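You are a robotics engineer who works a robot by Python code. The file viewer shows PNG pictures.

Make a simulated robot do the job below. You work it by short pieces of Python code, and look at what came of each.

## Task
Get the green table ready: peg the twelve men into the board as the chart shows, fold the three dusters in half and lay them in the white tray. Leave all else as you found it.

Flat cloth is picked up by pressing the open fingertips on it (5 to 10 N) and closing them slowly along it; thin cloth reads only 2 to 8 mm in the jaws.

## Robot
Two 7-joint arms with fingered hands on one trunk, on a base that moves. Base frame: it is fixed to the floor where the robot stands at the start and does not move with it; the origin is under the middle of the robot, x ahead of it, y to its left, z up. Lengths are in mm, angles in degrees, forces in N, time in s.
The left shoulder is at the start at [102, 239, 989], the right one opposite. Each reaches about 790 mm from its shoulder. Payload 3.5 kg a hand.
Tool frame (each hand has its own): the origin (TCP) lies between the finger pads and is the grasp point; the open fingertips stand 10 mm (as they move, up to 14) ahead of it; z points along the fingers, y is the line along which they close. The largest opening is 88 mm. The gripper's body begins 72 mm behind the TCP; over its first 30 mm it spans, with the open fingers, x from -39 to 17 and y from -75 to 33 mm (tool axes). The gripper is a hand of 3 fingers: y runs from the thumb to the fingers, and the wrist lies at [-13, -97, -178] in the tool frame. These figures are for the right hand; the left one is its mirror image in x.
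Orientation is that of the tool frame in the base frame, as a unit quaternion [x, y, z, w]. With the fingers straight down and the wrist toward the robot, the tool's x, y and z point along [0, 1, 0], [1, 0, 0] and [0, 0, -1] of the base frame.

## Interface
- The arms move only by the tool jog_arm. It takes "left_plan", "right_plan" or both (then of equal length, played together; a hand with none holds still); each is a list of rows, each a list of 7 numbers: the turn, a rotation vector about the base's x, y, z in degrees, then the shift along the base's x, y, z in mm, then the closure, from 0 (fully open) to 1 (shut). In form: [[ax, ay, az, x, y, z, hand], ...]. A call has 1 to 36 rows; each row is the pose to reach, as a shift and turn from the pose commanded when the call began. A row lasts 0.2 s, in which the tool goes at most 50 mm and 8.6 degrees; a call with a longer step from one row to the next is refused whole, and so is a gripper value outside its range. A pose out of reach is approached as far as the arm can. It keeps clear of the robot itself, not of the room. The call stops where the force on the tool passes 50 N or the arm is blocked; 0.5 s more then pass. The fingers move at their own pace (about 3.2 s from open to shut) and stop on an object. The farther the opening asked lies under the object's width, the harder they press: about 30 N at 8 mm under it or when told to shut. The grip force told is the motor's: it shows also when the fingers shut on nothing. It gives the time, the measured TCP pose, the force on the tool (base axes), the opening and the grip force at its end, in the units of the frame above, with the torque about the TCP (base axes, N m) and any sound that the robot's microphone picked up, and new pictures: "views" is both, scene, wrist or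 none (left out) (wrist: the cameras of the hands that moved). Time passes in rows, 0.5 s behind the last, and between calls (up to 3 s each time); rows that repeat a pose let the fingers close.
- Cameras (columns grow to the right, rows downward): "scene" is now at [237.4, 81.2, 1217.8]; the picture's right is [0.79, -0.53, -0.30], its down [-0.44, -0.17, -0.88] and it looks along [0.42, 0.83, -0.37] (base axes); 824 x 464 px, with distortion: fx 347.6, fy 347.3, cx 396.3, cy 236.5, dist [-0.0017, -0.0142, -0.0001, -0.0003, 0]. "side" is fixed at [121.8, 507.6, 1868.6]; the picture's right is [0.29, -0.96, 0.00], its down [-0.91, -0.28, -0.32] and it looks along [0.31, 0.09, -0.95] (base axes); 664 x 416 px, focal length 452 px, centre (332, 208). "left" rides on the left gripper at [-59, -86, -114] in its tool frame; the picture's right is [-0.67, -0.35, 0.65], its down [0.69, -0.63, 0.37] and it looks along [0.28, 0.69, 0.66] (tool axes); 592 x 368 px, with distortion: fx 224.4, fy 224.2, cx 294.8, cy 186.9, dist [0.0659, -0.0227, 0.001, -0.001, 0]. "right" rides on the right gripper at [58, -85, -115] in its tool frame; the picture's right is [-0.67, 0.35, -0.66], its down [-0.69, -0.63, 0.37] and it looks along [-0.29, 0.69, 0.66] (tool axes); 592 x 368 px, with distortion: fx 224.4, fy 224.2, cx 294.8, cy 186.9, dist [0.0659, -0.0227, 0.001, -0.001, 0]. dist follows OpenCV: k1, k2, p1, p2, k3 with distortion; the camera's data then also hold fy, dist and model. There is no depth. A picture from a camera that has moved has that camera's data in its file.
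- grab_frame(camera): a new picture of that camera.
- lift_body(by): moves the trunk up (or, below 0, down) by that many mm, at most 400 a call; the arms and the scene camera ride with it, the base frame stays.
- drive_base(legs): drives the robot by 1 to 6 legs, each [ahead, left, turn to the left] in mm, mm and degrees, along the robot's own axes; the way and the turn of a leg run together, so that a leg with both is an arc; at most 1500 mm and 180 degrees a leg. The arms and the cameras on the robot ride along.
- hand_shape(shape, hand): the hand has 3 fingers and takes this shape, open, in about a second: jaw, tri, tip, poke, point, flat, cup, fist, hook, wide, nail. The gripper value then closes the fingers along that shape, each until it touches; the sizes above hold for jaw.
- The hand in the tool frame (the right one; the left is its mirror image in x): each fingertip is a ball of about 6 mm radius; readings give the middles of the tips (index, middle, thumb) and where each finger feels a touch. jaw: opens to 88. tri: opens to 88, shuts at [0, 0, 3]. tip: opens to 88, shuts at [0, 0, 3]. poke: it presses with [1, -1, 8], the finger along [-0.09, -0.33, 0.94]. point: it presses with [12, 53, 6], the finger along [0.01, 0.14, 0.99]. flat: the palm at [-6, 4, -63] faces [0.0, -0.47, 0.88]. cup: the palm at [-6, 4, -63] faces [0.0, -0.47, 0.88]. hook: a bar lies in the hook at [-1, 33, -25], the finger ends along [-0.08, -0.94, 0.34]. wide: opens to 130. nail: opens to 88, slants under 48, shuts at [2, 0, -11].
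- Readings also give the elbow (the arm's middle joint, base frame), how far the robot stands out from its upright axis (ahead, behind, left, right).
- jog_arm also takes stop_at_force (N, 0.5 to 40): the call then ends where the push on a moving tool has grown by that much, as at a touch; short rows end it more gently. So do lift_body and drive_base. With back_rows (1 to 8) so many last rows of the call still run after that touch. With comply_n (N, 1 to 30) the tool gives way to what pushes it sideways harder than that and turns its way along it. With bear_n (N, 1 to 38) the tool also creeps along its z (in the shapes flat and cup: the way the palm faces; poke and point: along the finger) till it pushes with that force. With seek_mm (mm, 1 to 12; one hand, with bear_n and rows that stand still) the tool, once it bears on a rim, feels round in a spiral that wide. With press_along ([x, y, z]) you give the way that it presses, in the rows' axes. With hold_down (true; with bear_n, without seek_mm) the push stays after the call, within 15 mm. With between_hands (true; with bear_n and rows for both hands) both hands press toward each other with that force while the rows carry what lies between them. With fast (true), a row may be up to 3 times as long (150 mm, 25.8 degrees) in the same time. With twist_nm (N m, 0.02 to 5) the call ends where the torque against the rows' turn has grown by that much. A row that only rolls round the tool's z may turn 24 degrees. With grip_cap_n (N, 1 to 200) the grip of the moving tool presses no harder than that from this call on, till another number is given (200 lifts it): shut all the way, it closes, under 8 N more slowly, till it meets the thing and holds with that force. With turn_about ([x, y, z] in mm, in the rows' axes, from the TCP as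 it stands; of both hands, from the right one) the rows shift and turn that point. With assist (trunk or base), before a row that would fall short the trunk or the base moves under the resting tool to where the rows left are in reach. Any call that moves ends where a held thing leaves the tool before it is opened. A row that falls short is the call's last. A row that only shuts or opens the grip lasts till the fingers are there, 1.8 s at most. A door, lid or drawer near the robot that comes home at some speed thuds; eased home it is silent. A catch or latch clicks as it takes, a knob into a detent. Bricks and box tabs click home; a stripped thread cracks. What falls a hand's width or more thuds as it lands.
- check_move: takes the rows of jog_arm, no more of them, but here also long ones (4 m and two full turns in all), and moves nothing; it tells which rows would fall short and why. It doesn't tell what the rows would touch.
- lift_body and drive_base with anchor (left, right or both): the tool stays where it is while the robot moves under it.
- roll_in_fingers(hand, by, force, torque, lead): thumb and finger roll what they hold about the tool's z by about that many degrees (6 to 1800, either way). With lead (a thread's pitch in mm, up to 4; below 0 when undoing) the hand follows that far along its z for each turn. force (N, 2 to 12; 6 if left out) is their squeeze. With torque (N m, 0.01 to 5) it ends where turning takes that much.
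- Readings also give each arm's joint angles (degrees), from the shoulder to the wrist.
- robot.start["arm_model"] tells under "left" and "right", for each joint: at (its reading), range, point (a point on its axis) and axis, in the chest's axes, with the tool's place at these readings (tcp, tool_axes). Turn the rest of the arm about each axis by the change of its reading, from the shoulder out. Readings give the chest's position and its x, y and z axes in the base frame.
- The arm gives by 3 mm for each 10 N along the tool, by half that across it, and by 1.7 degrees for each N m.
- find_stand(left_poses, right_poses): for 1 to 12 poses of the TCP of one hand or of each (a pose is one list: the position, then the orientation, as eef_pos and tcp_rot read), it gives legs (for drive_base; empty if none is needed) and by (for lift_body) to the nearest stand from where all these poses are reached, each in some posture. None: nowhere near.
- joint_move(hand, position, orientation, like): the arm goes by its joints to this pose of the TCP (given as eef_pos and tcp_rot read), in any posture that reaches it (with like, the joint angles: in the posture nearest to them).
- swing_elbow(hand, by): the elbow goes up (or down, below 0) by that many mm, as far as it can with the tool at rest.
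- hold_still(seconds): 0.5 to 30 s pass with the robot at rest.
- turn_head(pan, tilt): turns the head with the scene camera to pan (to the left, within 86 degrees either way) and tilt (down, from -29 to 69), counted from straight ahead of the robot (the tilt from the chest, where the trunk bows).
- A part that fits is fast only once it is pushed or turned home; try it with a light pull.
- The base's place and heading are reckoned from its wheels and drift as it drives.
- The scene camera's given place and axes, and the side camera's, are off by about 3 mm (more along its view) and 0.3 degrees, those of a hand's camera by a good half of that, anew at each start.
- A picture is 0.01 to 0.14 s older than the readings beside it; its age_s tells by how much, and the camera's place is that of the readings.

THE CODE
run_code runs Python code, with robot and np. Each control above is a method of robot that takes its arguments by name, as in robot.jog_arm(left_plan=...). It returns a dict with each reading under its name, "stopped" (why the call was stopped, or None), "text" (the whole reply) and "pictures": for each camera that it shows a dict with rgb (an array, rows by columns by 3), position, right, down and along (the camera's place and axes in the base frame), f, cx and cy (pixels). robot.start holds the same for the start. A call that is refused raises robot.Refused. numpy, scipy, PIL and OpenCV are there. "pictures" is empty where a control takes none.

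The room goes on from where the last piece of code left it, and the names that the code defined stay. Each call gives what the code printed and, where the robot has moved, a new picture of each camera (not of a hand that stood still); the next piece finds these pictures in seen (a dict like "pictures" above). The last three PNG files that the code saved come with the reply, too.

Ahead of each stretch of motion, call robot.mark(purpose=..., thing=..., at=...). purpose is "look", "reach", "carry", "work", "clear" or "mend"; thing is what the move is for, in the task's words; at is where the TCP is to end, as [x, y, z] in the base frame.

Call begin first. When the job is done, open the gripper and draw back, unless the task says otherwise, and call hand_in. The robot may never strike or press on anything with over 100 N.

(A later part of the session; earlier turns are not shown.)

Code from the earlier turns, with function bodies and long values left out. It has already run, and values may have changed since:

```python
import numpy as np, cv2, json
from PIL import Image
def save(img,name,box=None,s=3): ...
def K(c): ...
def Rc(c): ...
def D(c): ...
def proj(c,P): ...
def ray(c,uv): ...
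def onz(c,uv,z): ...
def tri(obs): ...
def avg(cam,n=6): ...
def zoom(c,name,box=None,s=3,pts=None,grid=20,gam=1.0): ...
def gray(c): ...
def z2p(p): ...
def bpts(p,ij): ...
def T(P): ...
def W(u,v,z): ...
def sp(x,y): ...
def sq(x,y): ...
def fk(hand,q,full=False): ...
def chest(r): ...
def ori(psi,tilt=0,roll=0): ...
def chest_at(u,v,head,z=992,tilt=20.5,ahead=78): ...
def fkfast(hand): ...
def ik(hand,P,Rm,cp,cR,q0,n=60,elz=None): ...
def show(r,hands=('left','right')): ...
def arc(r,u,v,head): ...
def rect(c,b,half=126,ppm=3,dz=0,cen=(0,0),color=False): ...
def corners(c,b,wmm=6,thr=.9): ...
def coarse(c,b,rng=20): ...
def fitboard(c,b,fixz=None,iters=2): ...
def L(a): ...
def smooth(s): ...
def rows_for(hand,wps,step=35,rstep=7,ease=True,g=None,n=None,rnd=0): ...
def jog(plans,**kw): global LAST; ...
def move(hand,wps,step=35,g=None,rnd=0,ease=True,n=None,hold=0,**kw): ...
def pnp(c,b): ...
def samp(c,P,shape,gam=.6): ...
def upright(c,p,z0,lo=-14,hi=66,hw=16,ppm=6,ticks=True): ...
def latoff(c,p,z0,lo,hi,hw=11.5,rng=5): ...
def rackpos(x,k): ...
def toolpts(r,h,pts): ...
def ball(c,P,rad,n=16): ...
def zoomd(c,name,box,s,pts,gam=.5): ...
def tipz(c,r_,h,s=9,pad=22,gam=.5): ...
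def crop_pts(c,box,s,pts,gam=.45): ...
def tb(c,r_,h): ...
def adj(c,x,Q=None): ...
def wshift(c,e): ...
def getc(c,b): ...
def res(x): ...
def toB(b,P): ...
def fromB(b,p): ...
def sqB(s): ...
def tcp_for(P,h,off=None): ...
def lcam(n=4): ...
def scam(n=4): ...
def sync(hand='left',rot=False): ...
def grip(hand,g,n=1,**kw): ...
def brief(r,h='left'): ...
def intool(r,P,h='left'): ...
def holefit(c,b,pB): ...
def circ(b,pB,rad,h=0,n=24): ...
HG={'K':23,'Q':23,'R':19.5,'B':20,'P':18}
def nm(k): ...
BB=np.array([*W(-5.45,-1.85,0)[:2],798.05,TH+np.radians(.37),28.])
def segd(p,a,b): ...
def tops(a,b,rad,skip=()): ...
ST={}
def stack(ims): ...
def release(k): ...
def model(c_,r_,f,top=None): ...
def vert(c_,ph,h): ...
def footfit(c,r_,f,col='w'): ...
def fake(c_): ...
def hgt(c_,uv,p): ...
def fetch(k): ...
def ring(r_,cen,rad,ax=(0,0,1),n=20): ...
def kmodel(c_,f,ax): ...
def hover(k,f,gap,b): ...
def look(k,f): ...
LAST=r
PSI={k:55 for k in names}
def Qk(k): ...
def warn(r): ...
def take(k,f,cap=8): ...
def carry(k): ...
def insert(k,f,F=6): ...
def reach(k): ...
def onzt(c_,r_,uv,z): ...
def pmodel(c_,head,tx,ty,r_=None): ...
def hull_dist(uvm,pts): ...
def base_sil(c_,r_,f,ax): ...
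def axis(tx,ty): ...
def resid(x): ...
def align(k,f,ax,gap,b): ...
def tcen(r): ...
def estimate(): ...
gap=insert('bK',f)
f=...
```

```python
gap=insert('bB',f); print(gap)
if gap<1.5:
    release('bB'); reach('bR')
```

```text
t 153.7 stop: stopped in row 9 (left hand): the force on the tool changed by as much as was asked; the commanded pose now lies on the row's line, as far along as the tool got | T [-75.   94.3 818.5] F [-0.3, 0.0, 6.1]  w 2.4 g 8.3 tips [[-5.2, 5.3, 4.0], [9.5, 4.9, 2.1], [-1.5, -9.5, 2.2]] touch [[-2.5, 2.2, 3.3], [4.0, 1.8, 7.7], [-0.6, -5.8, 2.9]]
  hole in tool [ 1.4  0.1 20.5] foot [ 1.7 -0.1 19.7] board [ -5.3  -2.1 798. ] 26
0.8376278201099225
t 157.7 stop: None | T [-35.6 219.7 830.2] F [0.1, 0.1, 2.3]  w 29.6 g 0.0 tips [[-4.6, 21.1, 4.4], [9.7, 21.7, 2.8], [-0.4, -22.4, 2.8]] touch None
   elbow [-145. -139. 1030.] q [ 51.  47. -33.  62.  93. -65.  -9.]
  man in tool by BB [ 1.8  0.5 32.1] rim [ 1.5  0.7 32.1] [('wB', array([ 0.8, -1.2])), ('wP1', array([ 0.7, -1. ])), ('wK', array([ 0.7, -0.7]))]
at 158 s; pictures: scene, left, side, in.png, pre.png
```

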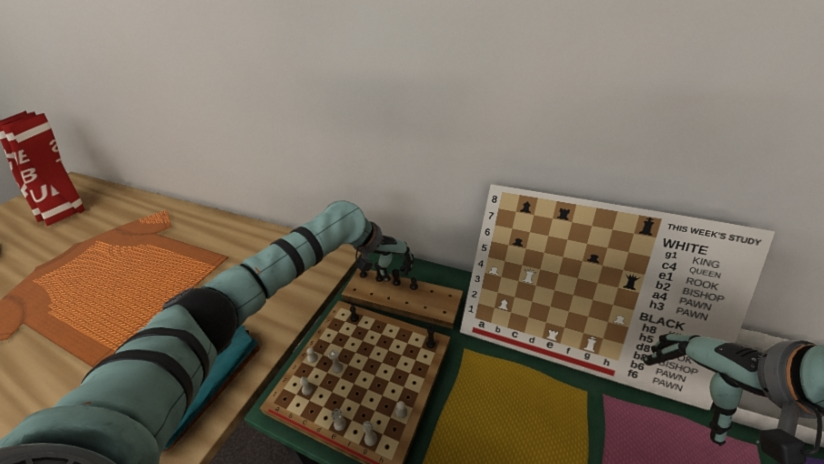

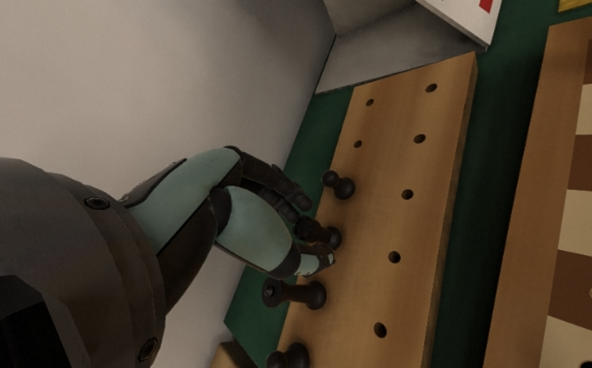

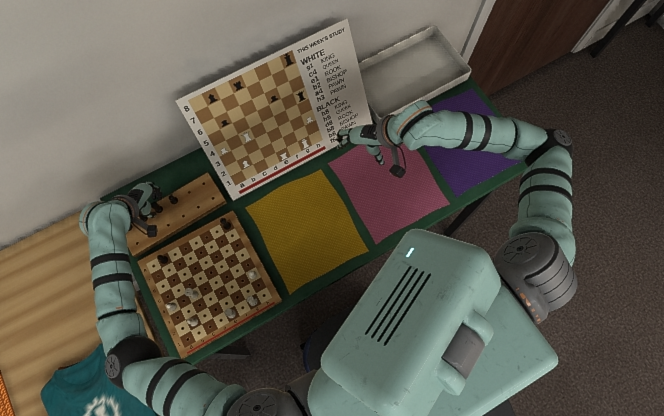

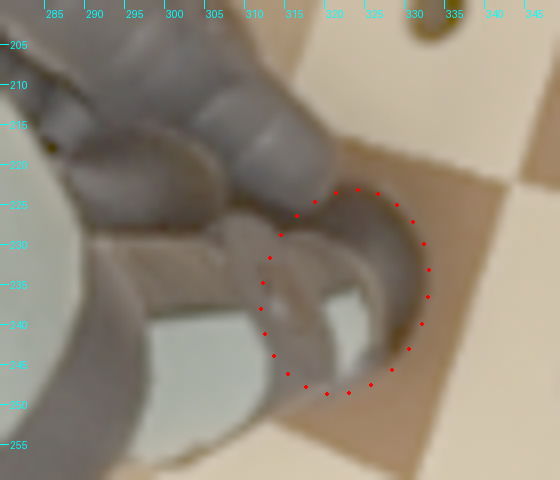

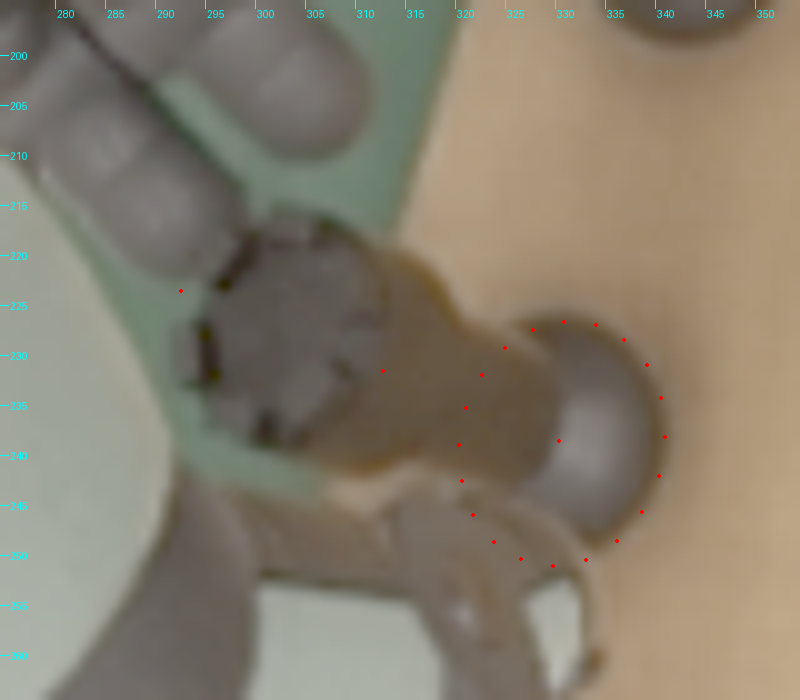

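```python
if take('bR',ST['fr']): carry('bR'); f=estimate()
```

```text
t 160.4 stop: None | T [-35.5 220.8 818.2] F [0.2, -0.4, 1.4] [0.1, -0.27, 1.37] w 2.4 g 5.8 tips [[-6.4, 3.7, 3.4], [9.4, 5.1, 1.9], [0.9, -12.7, 3.7]] touch [[-3.3, 0.5, 4.2], [4.7, 2.3, 1.9], [-0.1, -9.1, 2.3]]
  foot by pre-grip place [ 0.9 -0.2 20.1] rim [ 2.3 -0.4 20.1]
t 163.0 stop: None | T [-18.1  94.4 833.6] F [1.0, -0.6, 0.8]  w 3.1 g 7.8 tips [[-4.4, 5.8, 4.2], [8.4, 6.3, 3.4], [-0.4, -10.9, 1.5]] touch [[-1.8, 3.6, 4.1], [6.3, 2.8, 2.5], [0.4, -6.8, 1.6]]
   elbow [-221. -232. 1032.] q [ 32.  62. -32. 101.  83. -61.  15.]
  hole in tool [ 2.5 -0.2 35.8] foot [ 2.3 -0.4 20.1] rim now [ 3.3  0.2 20.1] board [ -5.4  -2.3 797.8] 23
  rode up 0.8 foot [ 3.  -0.3 19.3] touch centre [ 1.8 -1.1]
  foot used [ 2.7 -0.8 18.7]
at 163 s; pictures: scene, left, side, a.png
```

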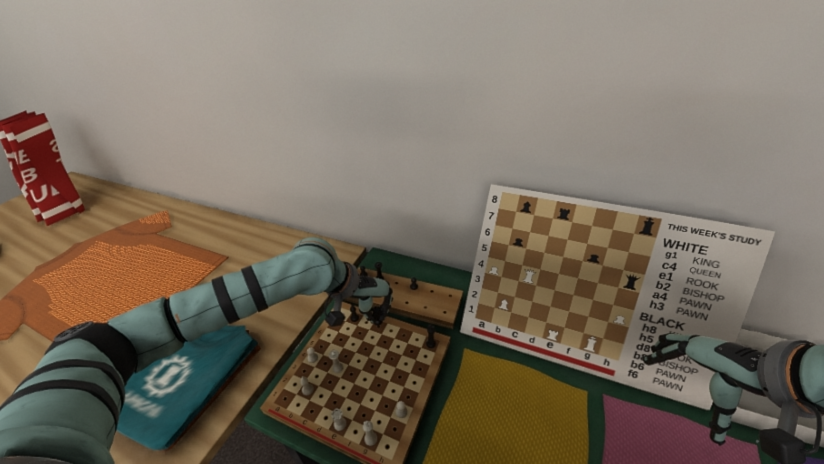

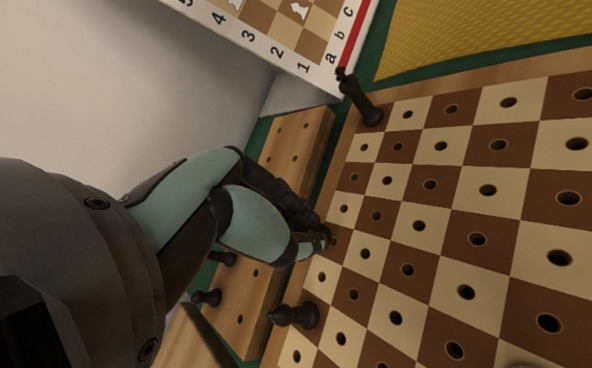

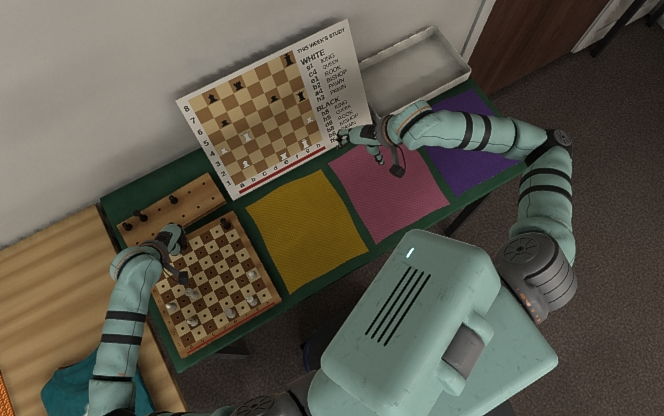

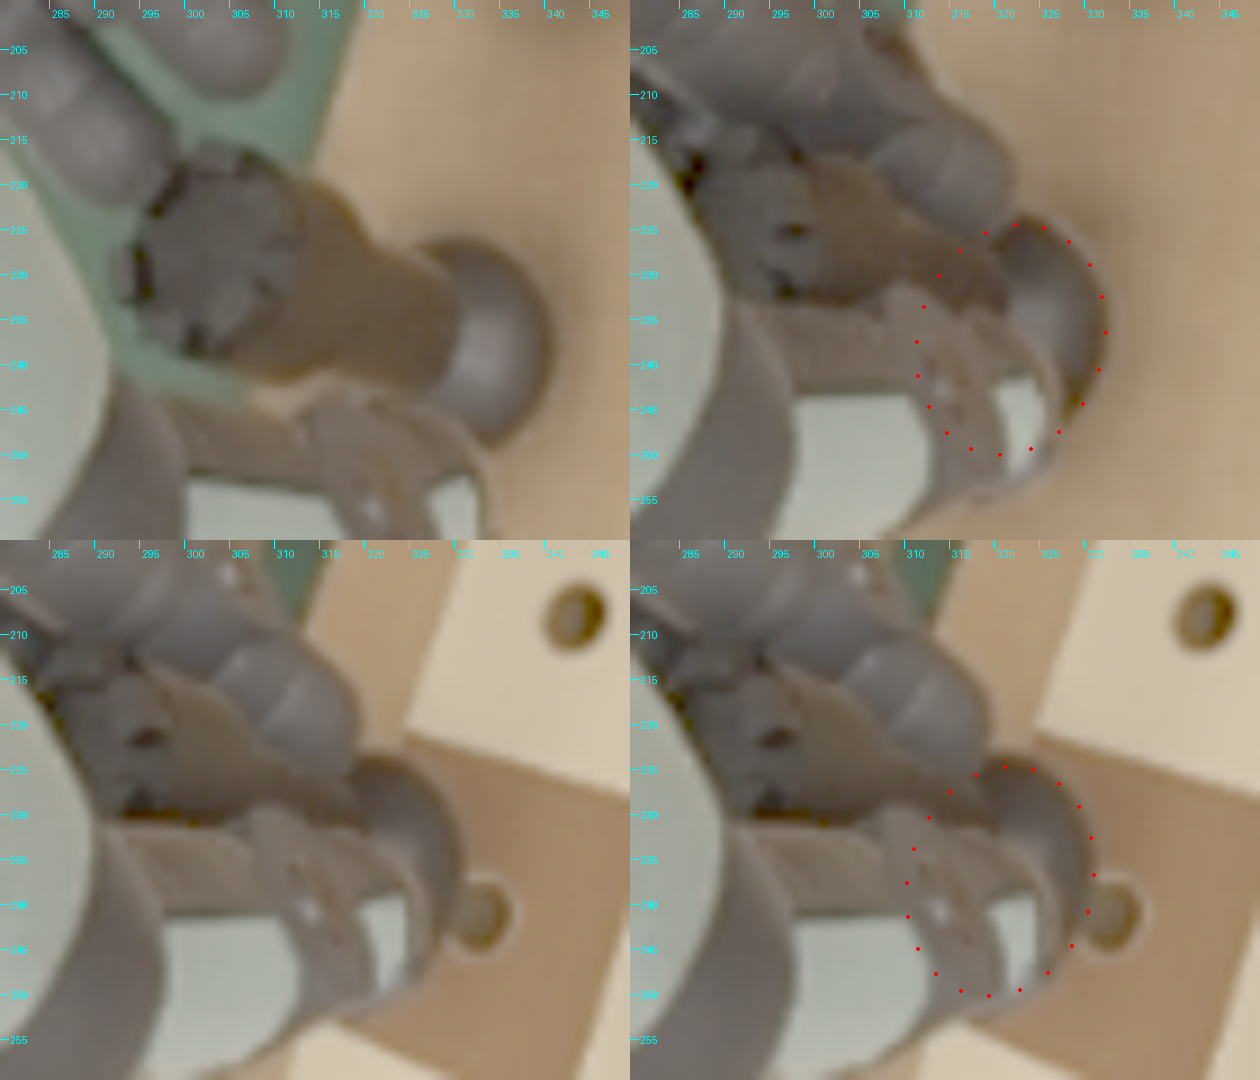

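```python
gap=insert('bR',f+[0,.2,.2]); print(gap)
if gap<1.5:
    release('bR'); reach('bQ')
```

```text
t 165.5 stop: stopped in row 9 (left hand): the force on the tool changed by as much as was asked; the commanded pose now lies on the row's line, as far along as the tool got | T [-16.8  94.5 817.7] F [-1.1, -0.7, 4.1]  w 2.7 g 7.7 tips [[-5.0, 3.8, 4.0], [8.3, 7.2, 3.1], [-0.1, -11.2, 2.8]] touch [[-1.2, 2.2, 3.2], [5.7, 3.9, 7.0], [0.7, -7.1, 2.1]]
  hole in tool [ 3.4 -0.9 19.8] foot [ 2.7 -0.6 18.9] board [ -5.4  -2.3 797.9] 21
0.925886388673355
t 169.4 stop: None | T [-77.3 217.3 833.9] F [-0.5, -1.2, 1.9]  w 27.5 g 0.0 tips [[-4.5, 21.4, 2.9], [8.9, 20.2, 3.0], [-0.3, -22.3, 3.8]] touch None
   elbow [-157. -144. 1037.] q [ 51.  49. -31.  58.  98. -66. -16.]
  man in tool by BB [ 1.8  0.3 35.8] rim [ 1.3  0.7 35.8] [('wQ', array([ 0.9, -1.3])), ('wB', array([ 0.8, -1.1])), ('wP1', array([ 0.7, -0.9])), ('bR', array([ 0.5, -0.8]))]
at 169 s; pictures: scene, left, side, in.png, pre.png
```

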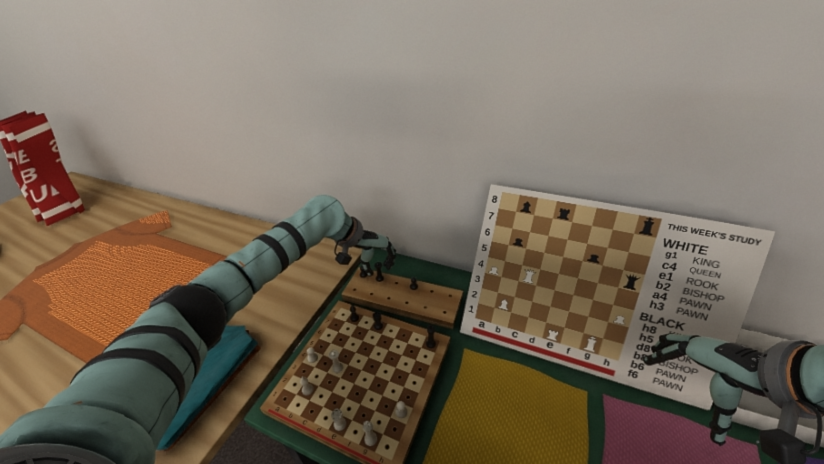

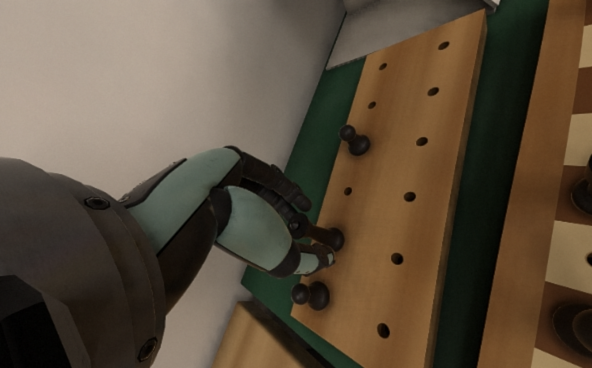

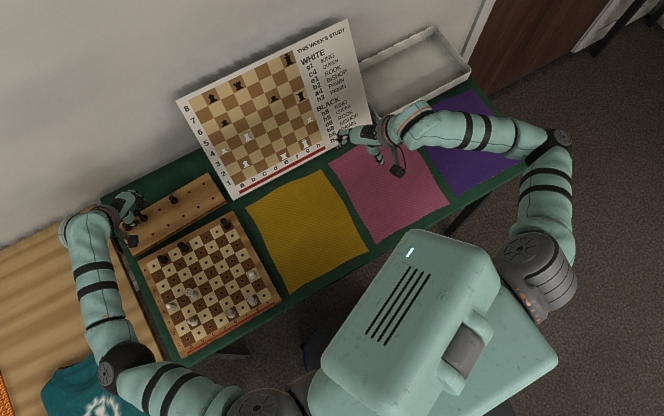

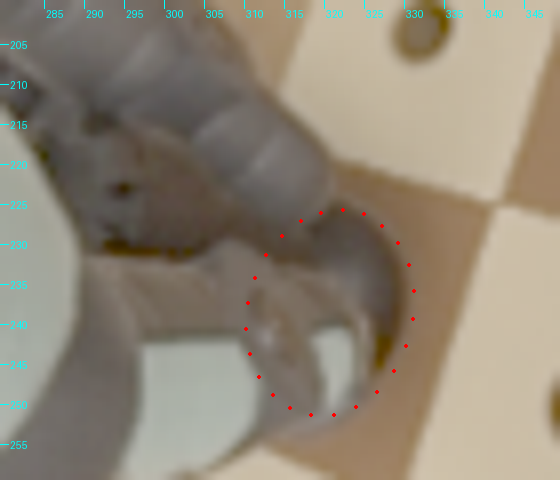

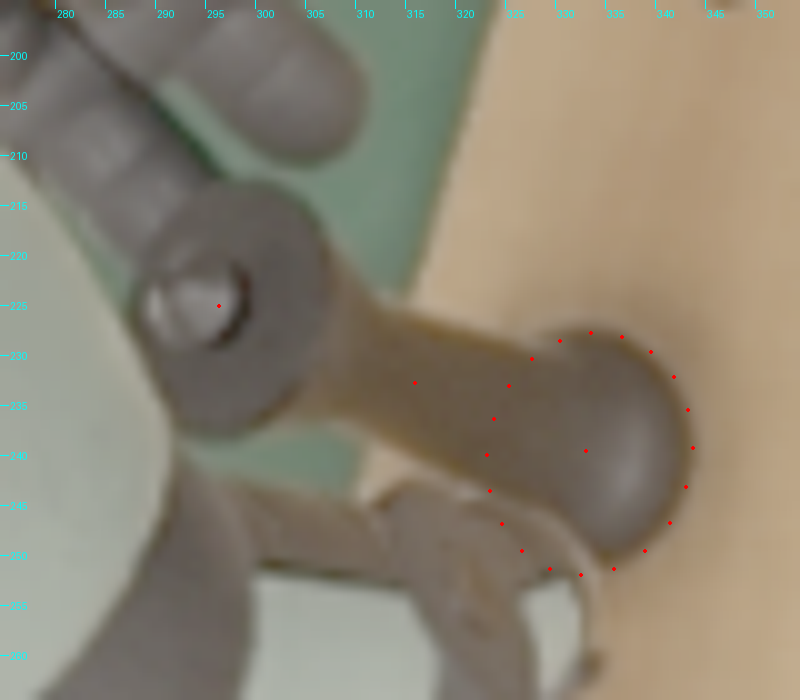

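```python
if take('bQ',ST['fr']): carry('bQ'); f=estimate()
```

```text
t 172.0 stop: None | T [-77.2 217.1 821.8] F [0.0, -1.1, 2.3] [0.15, -0.89, 2.14] w 0.3 g 5.5 tips [[-4.8, 8.8, 4.3], [10.0, 7.4, 2.3], [1.1, -8.1, 3.2]] touch [[-3.0, 5.6, 2.9], [6.1, 4.1, 2.9], [-0.3, -3.9, 3.6]]
  foot by pre-grip place [ 1.5  0.8 23.7] rim [ 2.3  2.9 23.7]
t 176.1 stop: None | T [ 92.9   8.9 837.1] F [0.7, -1.3, 0.5]  w 0.0 g 8.2 tips [[-6.3, 9.3, 4.8], [9.0, 5.7, 3.1], [-0.5, -8.2, 3.0]] touch [[-4.4, 6.2, 3.9], [5.1, 4.5, 3.5], [1.0, -2.9, 4.3]]
   elbow [-207. -232. 1010.] q [ 31.  58. -40. 125.  62. -72.  48.]
  hole in tool [ 2.4  2.4 39.4] foot [ 2.3  2.9 23.7] rim now [ 1.8  3.2 23.7] board [ -5.6  -2.5 797.7] 15
  rode up 2.9 foot [ 0.5  1.4 20.8] touch centre [-0.1  2.6]
  foot used [ 0.7  1.6 21.1]
at 176 s; pictures: scene, left, side, a.png
```

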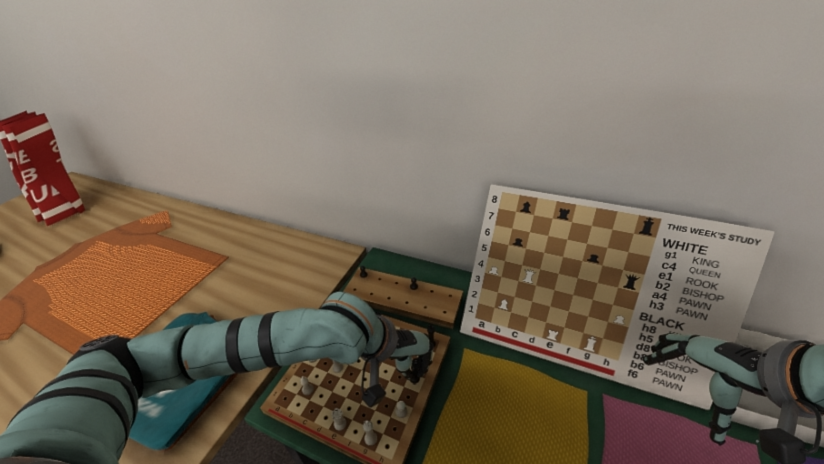

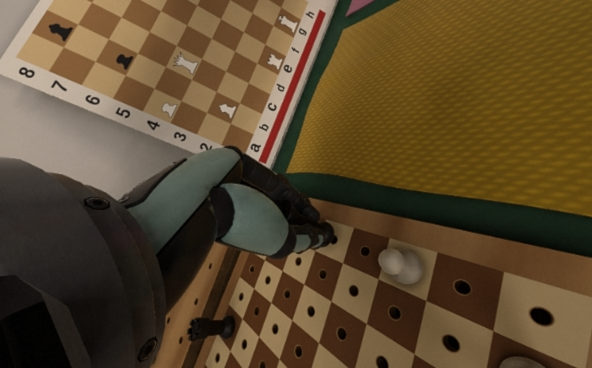

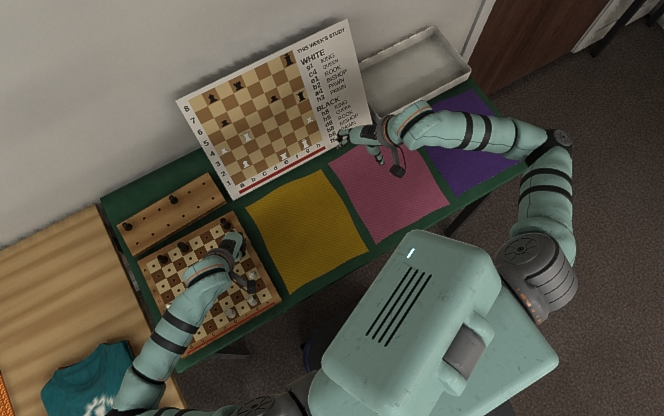

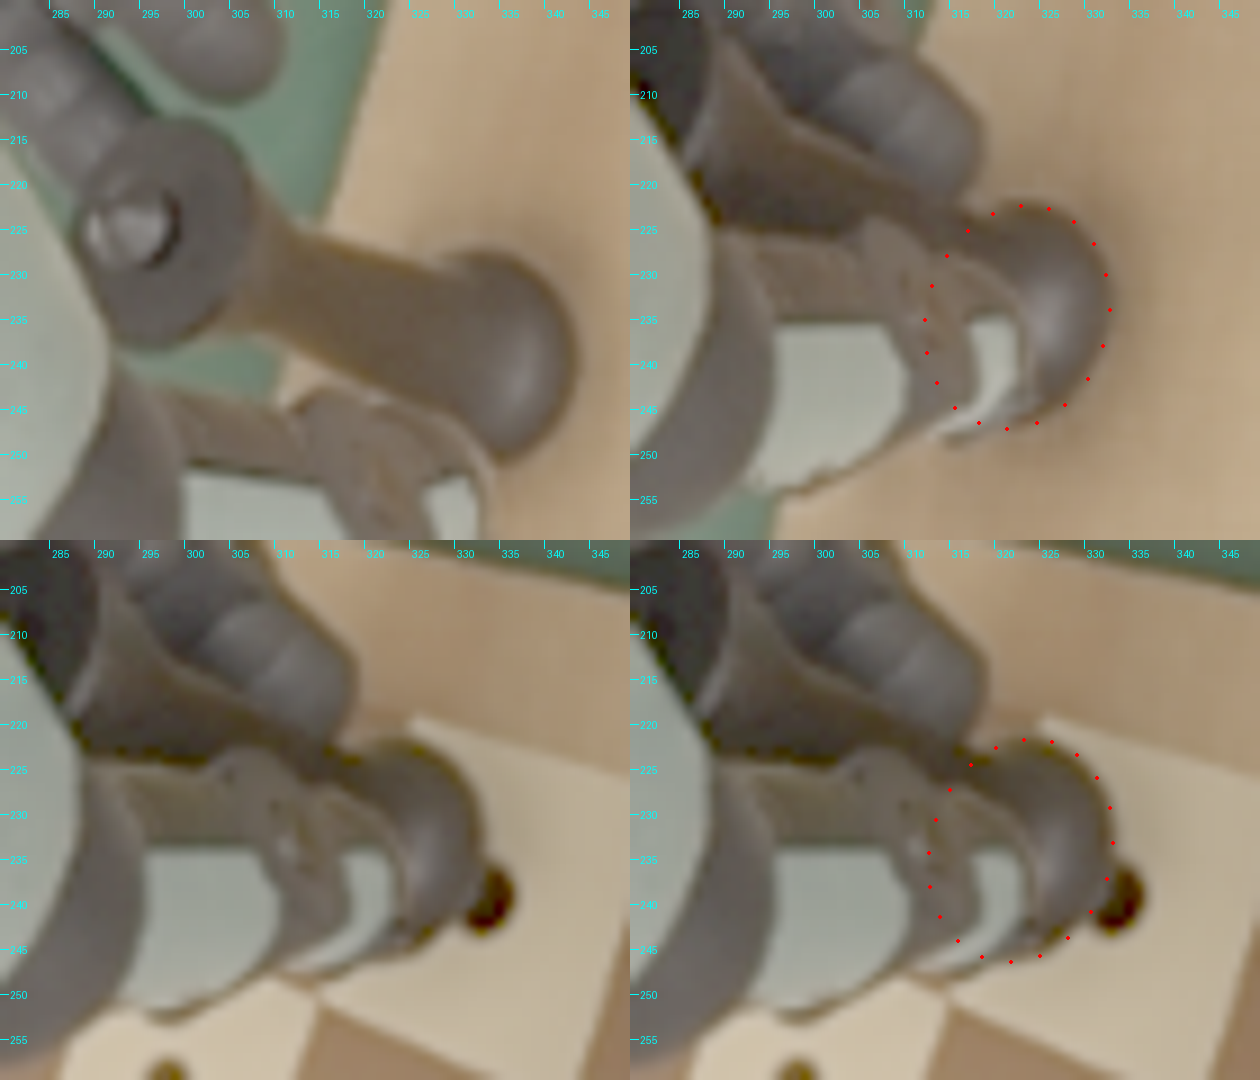

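```python
r=LAST; c=lcam(16); s=scam(16); bl,e,n=fitboard(c,BB); bs,_,_=fitboard(s,BB); s=dict(s); s['position']=s['position']+(bl[:3]-bs[:3])
def qm(c_,f,ax): return proj(c_,np.vstack([ring(r,f,9.5,ax),ring(r,f-45*ax,9,ax,28),ring(r,f-32*ax,4.3,ax,10),ring(r,f+11*ax,3,ax,8)]))
ax=axis(4,-4); 
uv=proj(s,r['left_eef_pos'])[0].astype(int); bx_=(uv[0]-20,uv[1]-22,uv[0]+20,uv[1]+22)
stack([crop_pts(c,(265,188,340,255),9,p_,.3) for p_ in ([],qm(c,f,ax))]).save('a.png')
stack([crop_pts(s,bx_,15,p_,.3) for p_ in ([],qm(s,f,ax))]).save('b.png')
```

```text
at 176 s; pictures: a.png, b.png
```

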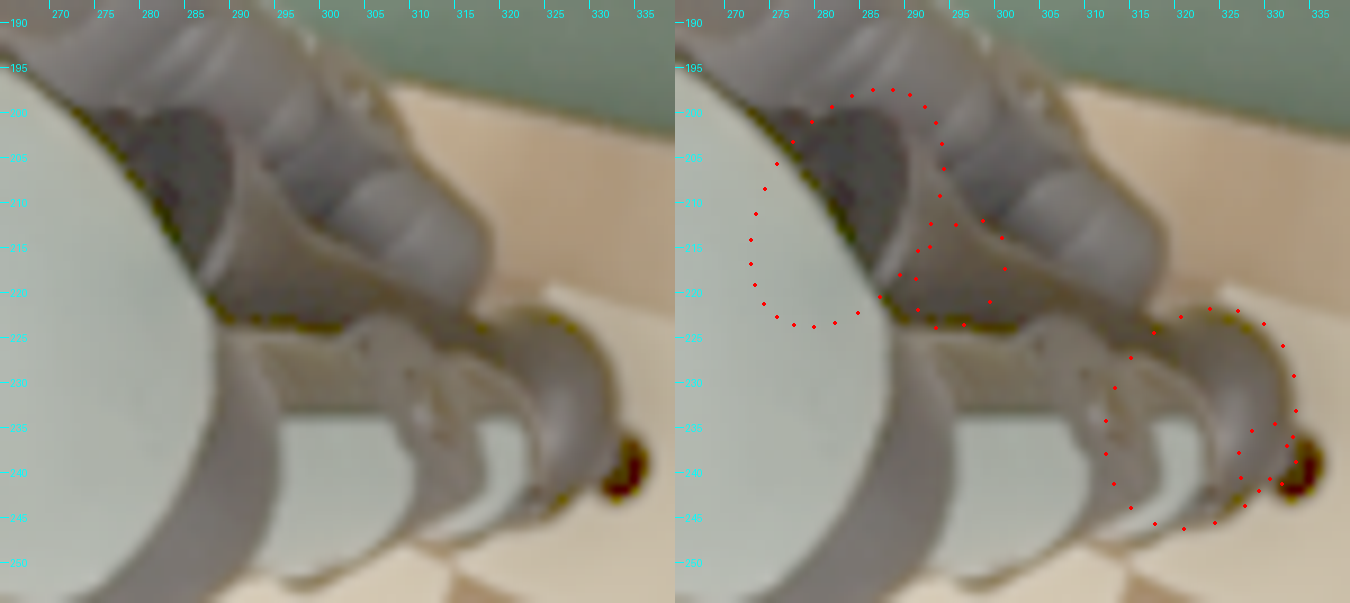

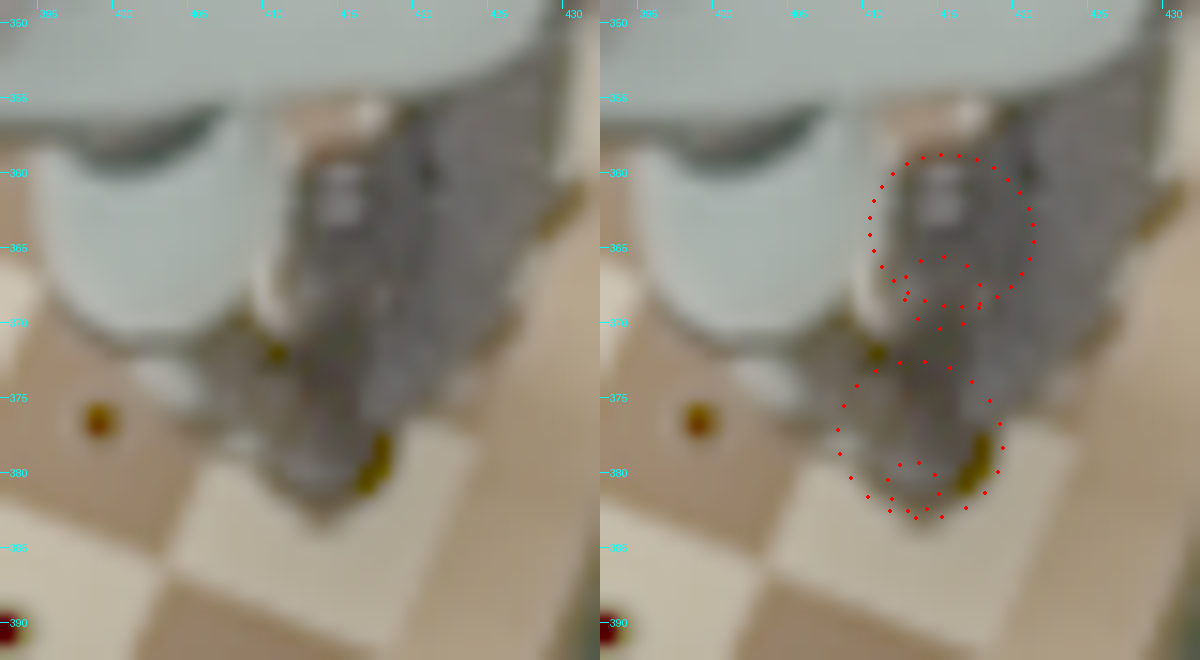

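```python
ax=axis(1.3,-5); fq=np.array([.7,1.5,21.1]); align('bQ',fq,ax,13.6,bl)
```

```text
t 177.0 stop: None | T [ 90.4   9.9 833.1] F [0.4, -0.5, 1.2]  w 0.0 g 8.3 tips [[-6.3, 9.3, 4.8], [9.0, 5.7, 3.1], [-0.5, -8.2, 3.0]] touch [[-4.0, 5.9, 4.7], [4.9, 3.5, 3.7], [-1.8, -2.9, 3.7]]
   elbow [-214. -253. 1004.] q [ 26.  59. -38. 125.  57. -63.  44.]
foot over hole (board axes) [-0.5  0.4 14.5]
at 177 s; pictures: scene, left, side, a.png
```

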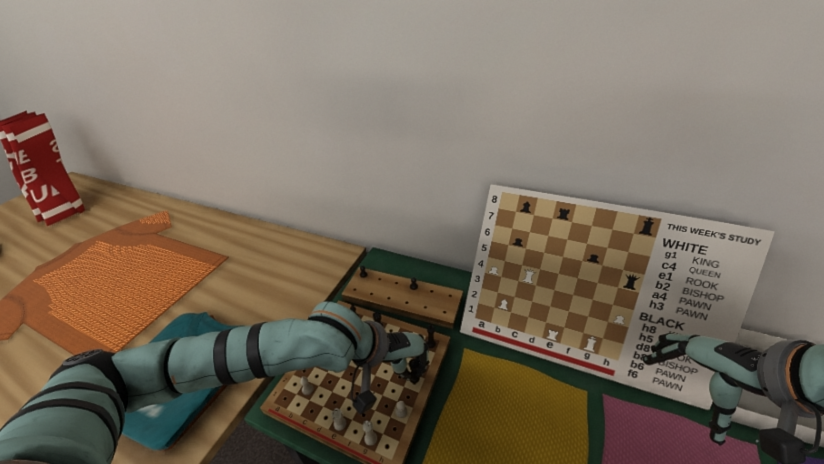

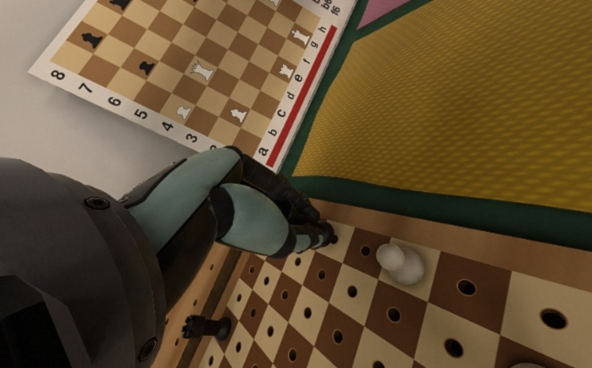

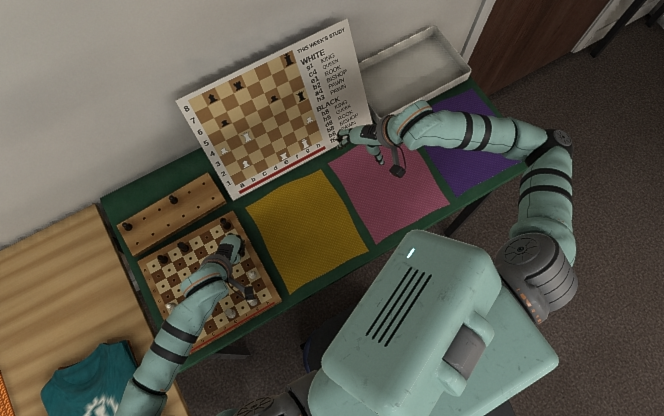

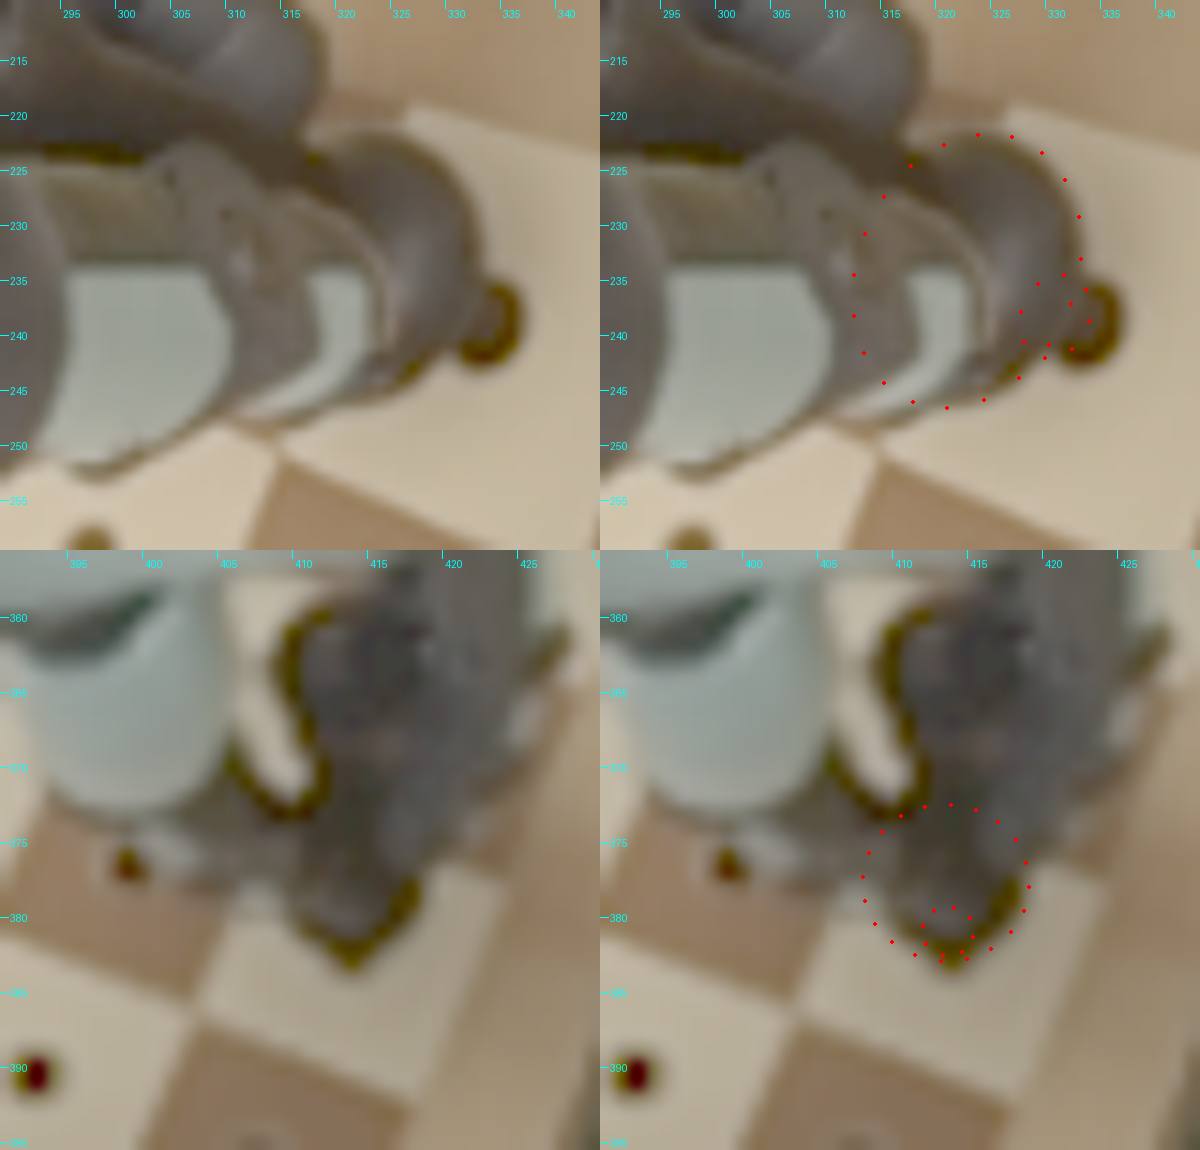

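```python
gap=insert('bQ',fq); print(gap)
HG['P']=22.3; PSI['bP1']=62
if gap<1.5:
    release('bQ'); reach('bP1')
```

```text
t 179.4 stop: stopped in row 9 (left hand): the force on the tool changed by as much as was asked; the commanded pose now lies on the row's line, as far along as the tool got | T [ 91.3   8.9 820.2] F [0.0, -1.9, 2.7]  w 0.0 g 7.9 tips [[-3.7, 8.7, 4.1], [8.5, 6.7, 2.3], [1.5, -8.0, 2.7]] touch [[-1.5, 5.6, 4.1], [6.3, 4.3, 2.9], [0.0, -4.2, 4.6]]
  hole in tool [ 1.5  1.5 22.7] foot [ 0.7  1.5 21.1] board [ -5.4  -2.3 797.7] 15
1.5779627539506649
at 179 s; pictures: scene, left, side, in.png
```

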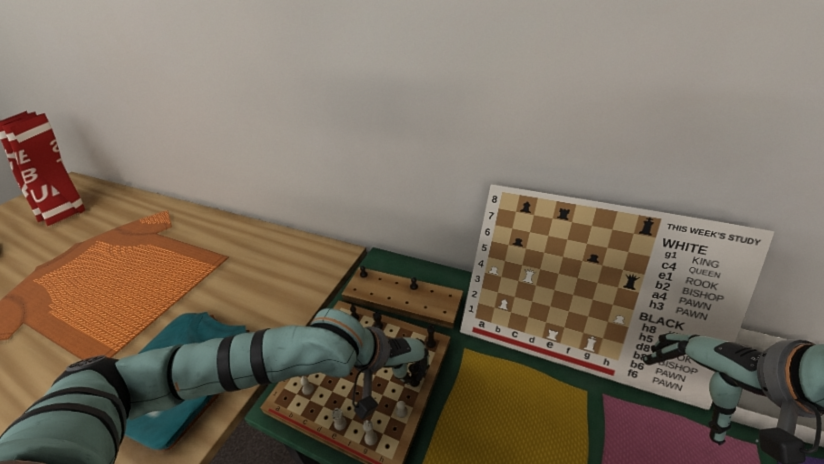

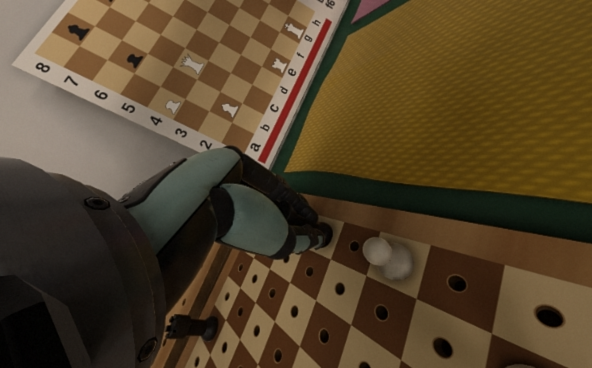

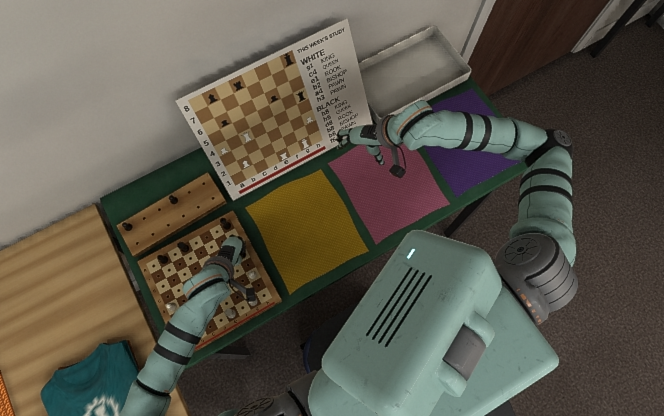

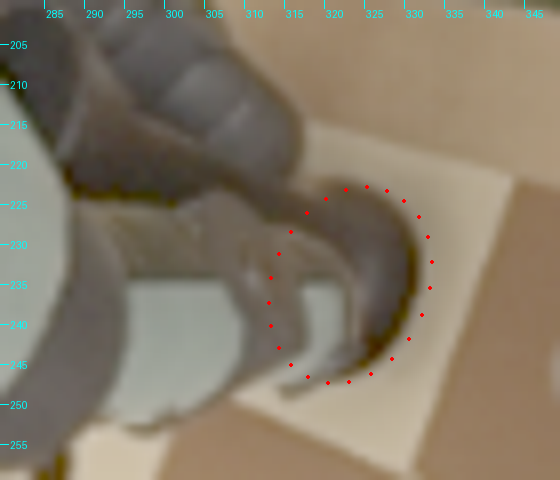

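```python
HG['P']=22.6
release('bQ'); c=lcam(5); b,e,n=fitboard(c,BB); print('queen rim after release',footfit(c,LAST,intool(LAST,fromB(b,sqB('h5'))),'b')[0].round(1),intool(LAST,fromB(b,sqB('h5'))).round(1))
reach('bP1')
```

```text
queen rim after release [ 1.9  2.3 22. ] [ 1.1  1.2 22. ]
t 184.7 stop: None | T [-120.3  214.9  833.2] F [1.5, -0.7, 1.3]  w 28.9 g 0.1 tips [[-4.4, 21.1, 3.3], [10.3, 20.6, 4.2], [0.4, -22.1, 3.6]] touch None
   elbow [-172. -153. 1046.] q [ 50.  53. -34.  57.  99. -61. -14.]
  man in tool by BB [ 0.7  0.7 35.1] rim [ 0.4  0.8 35.1] [('wQ', array([ 0.6, -1.4])), ('wB', array([ 0.5, -1.1])), ('bQ', array([ 0.3, -1. ]))]
at 185 s; pictures: scene, left, side, pre.png
```

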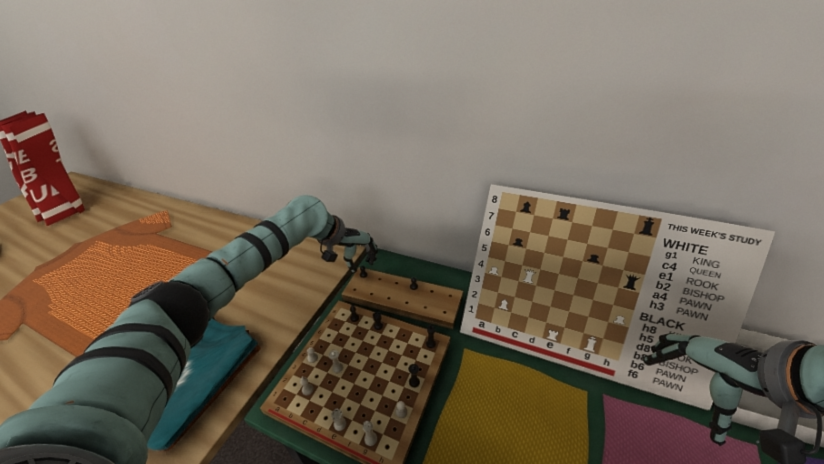

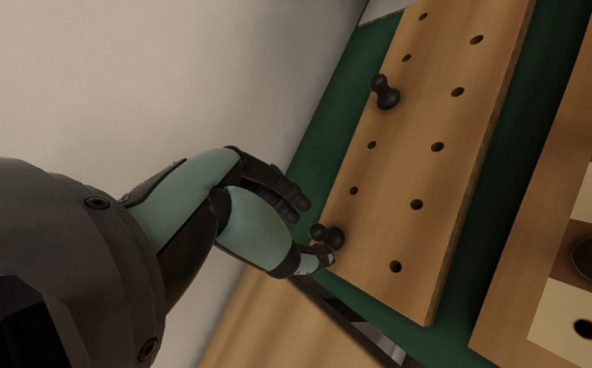

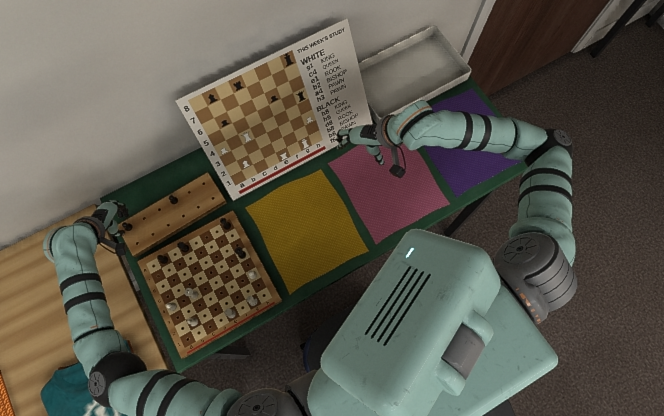

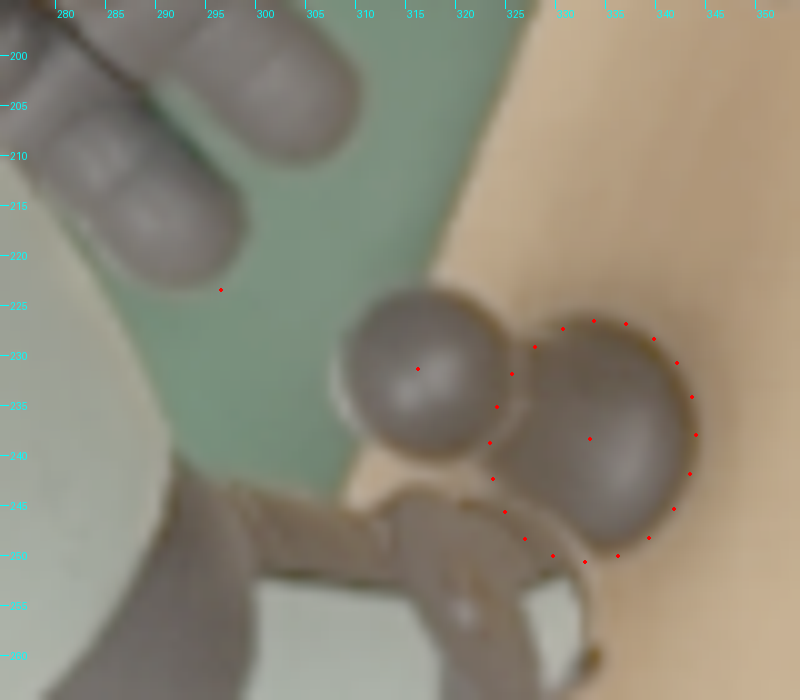

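```python
HG['P']=25.0
if take('bP1',ST['fr'],cap=6): carry('bP1'); f=estimate()
def two(k,f,ax,head=None):
    r=LAST; c=lcam(14); s=scam(14); bl,e,n=fitboard(c,BB); bs,_,_=fitboard(s,BB); s=dict(s); s['position']=s['position']+(bl[:3]-bs[:3]); ST.update(c_hov=c,b_hov=bl,s_hov=s)
    md=lambda c_: np.vstack([proj(c_,np.vstack([ring(r,f,9.5,ax),ring(r,f+11*ax,3,ax,8)])),ball(c_,toolpts(r,'left',f-22.5*ax),6.3)])
    uv=proj(s,r['left_eef_pos'])[0].astype(int); bx_=(uv[0]-20,uv[1]-14,uv[0]+20,uv[1]+22)
    Image.fromarray(np.vstack([np.hstack([crop_pts(c,(285,210,345,258),10,p_,.3) for p_ in ([],md(c))]),np.hstack([crop_pts(s,bx_,15,p_,.3) for p_ in ([],md(s))])])).save('b.png')
two('bP1',f,axis(0,0))
```

```text
t 187.2 stop: None | T [-119.7  214.8  823. ] F [0.1, -1.7, 1.4] [0.35, -1.65, 1.43] w 3.1 g 5.7 tips [[-4.8, 10.6, 4.2], [9.6, 4.2, 3.1], [-0.5, -7.0, 1.7]] touch [[-4.0, 8.4, 0.9], None, [-1.0, -3.4, 2.0]]
  foot by pre-grip place [ 0.8  0.6 25. ] rim [ 2.3  3.4 25. ]
t 190.6 stop: None | T [-74.8  35.9 839.3] F [1.0, -0.5, 2.0]  w 1.4 g 5.9 tips [[-4.8, 10.6, 4.2], [8.1, 2.2, 2.9], [-0.5, -7.0, 1.7]] touch [[-4.1, 7.3, 2.2], [3.0, 3.9, 0.4], [-0.8, -2.7, 1.1]]
   elbow [-262. -292. 1089.] q [ 19.  78. -29. 112.  80. -48.  21.]
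  hole in tool [ 2.5  2.3 41.2] foot [ 2.3  3.4 25. ] rim now [ 2.2  6.  25. ] board [ -5.5  -2.4 798.1] 34
  rode up 4.0 foot [ 0.5  3.5 21. ] touch centre [-2.1  2.4]
  foot used [ 0.2  3.1 20.2]
at 191 s; pictures: scene, left, side, a.png, b.png
```

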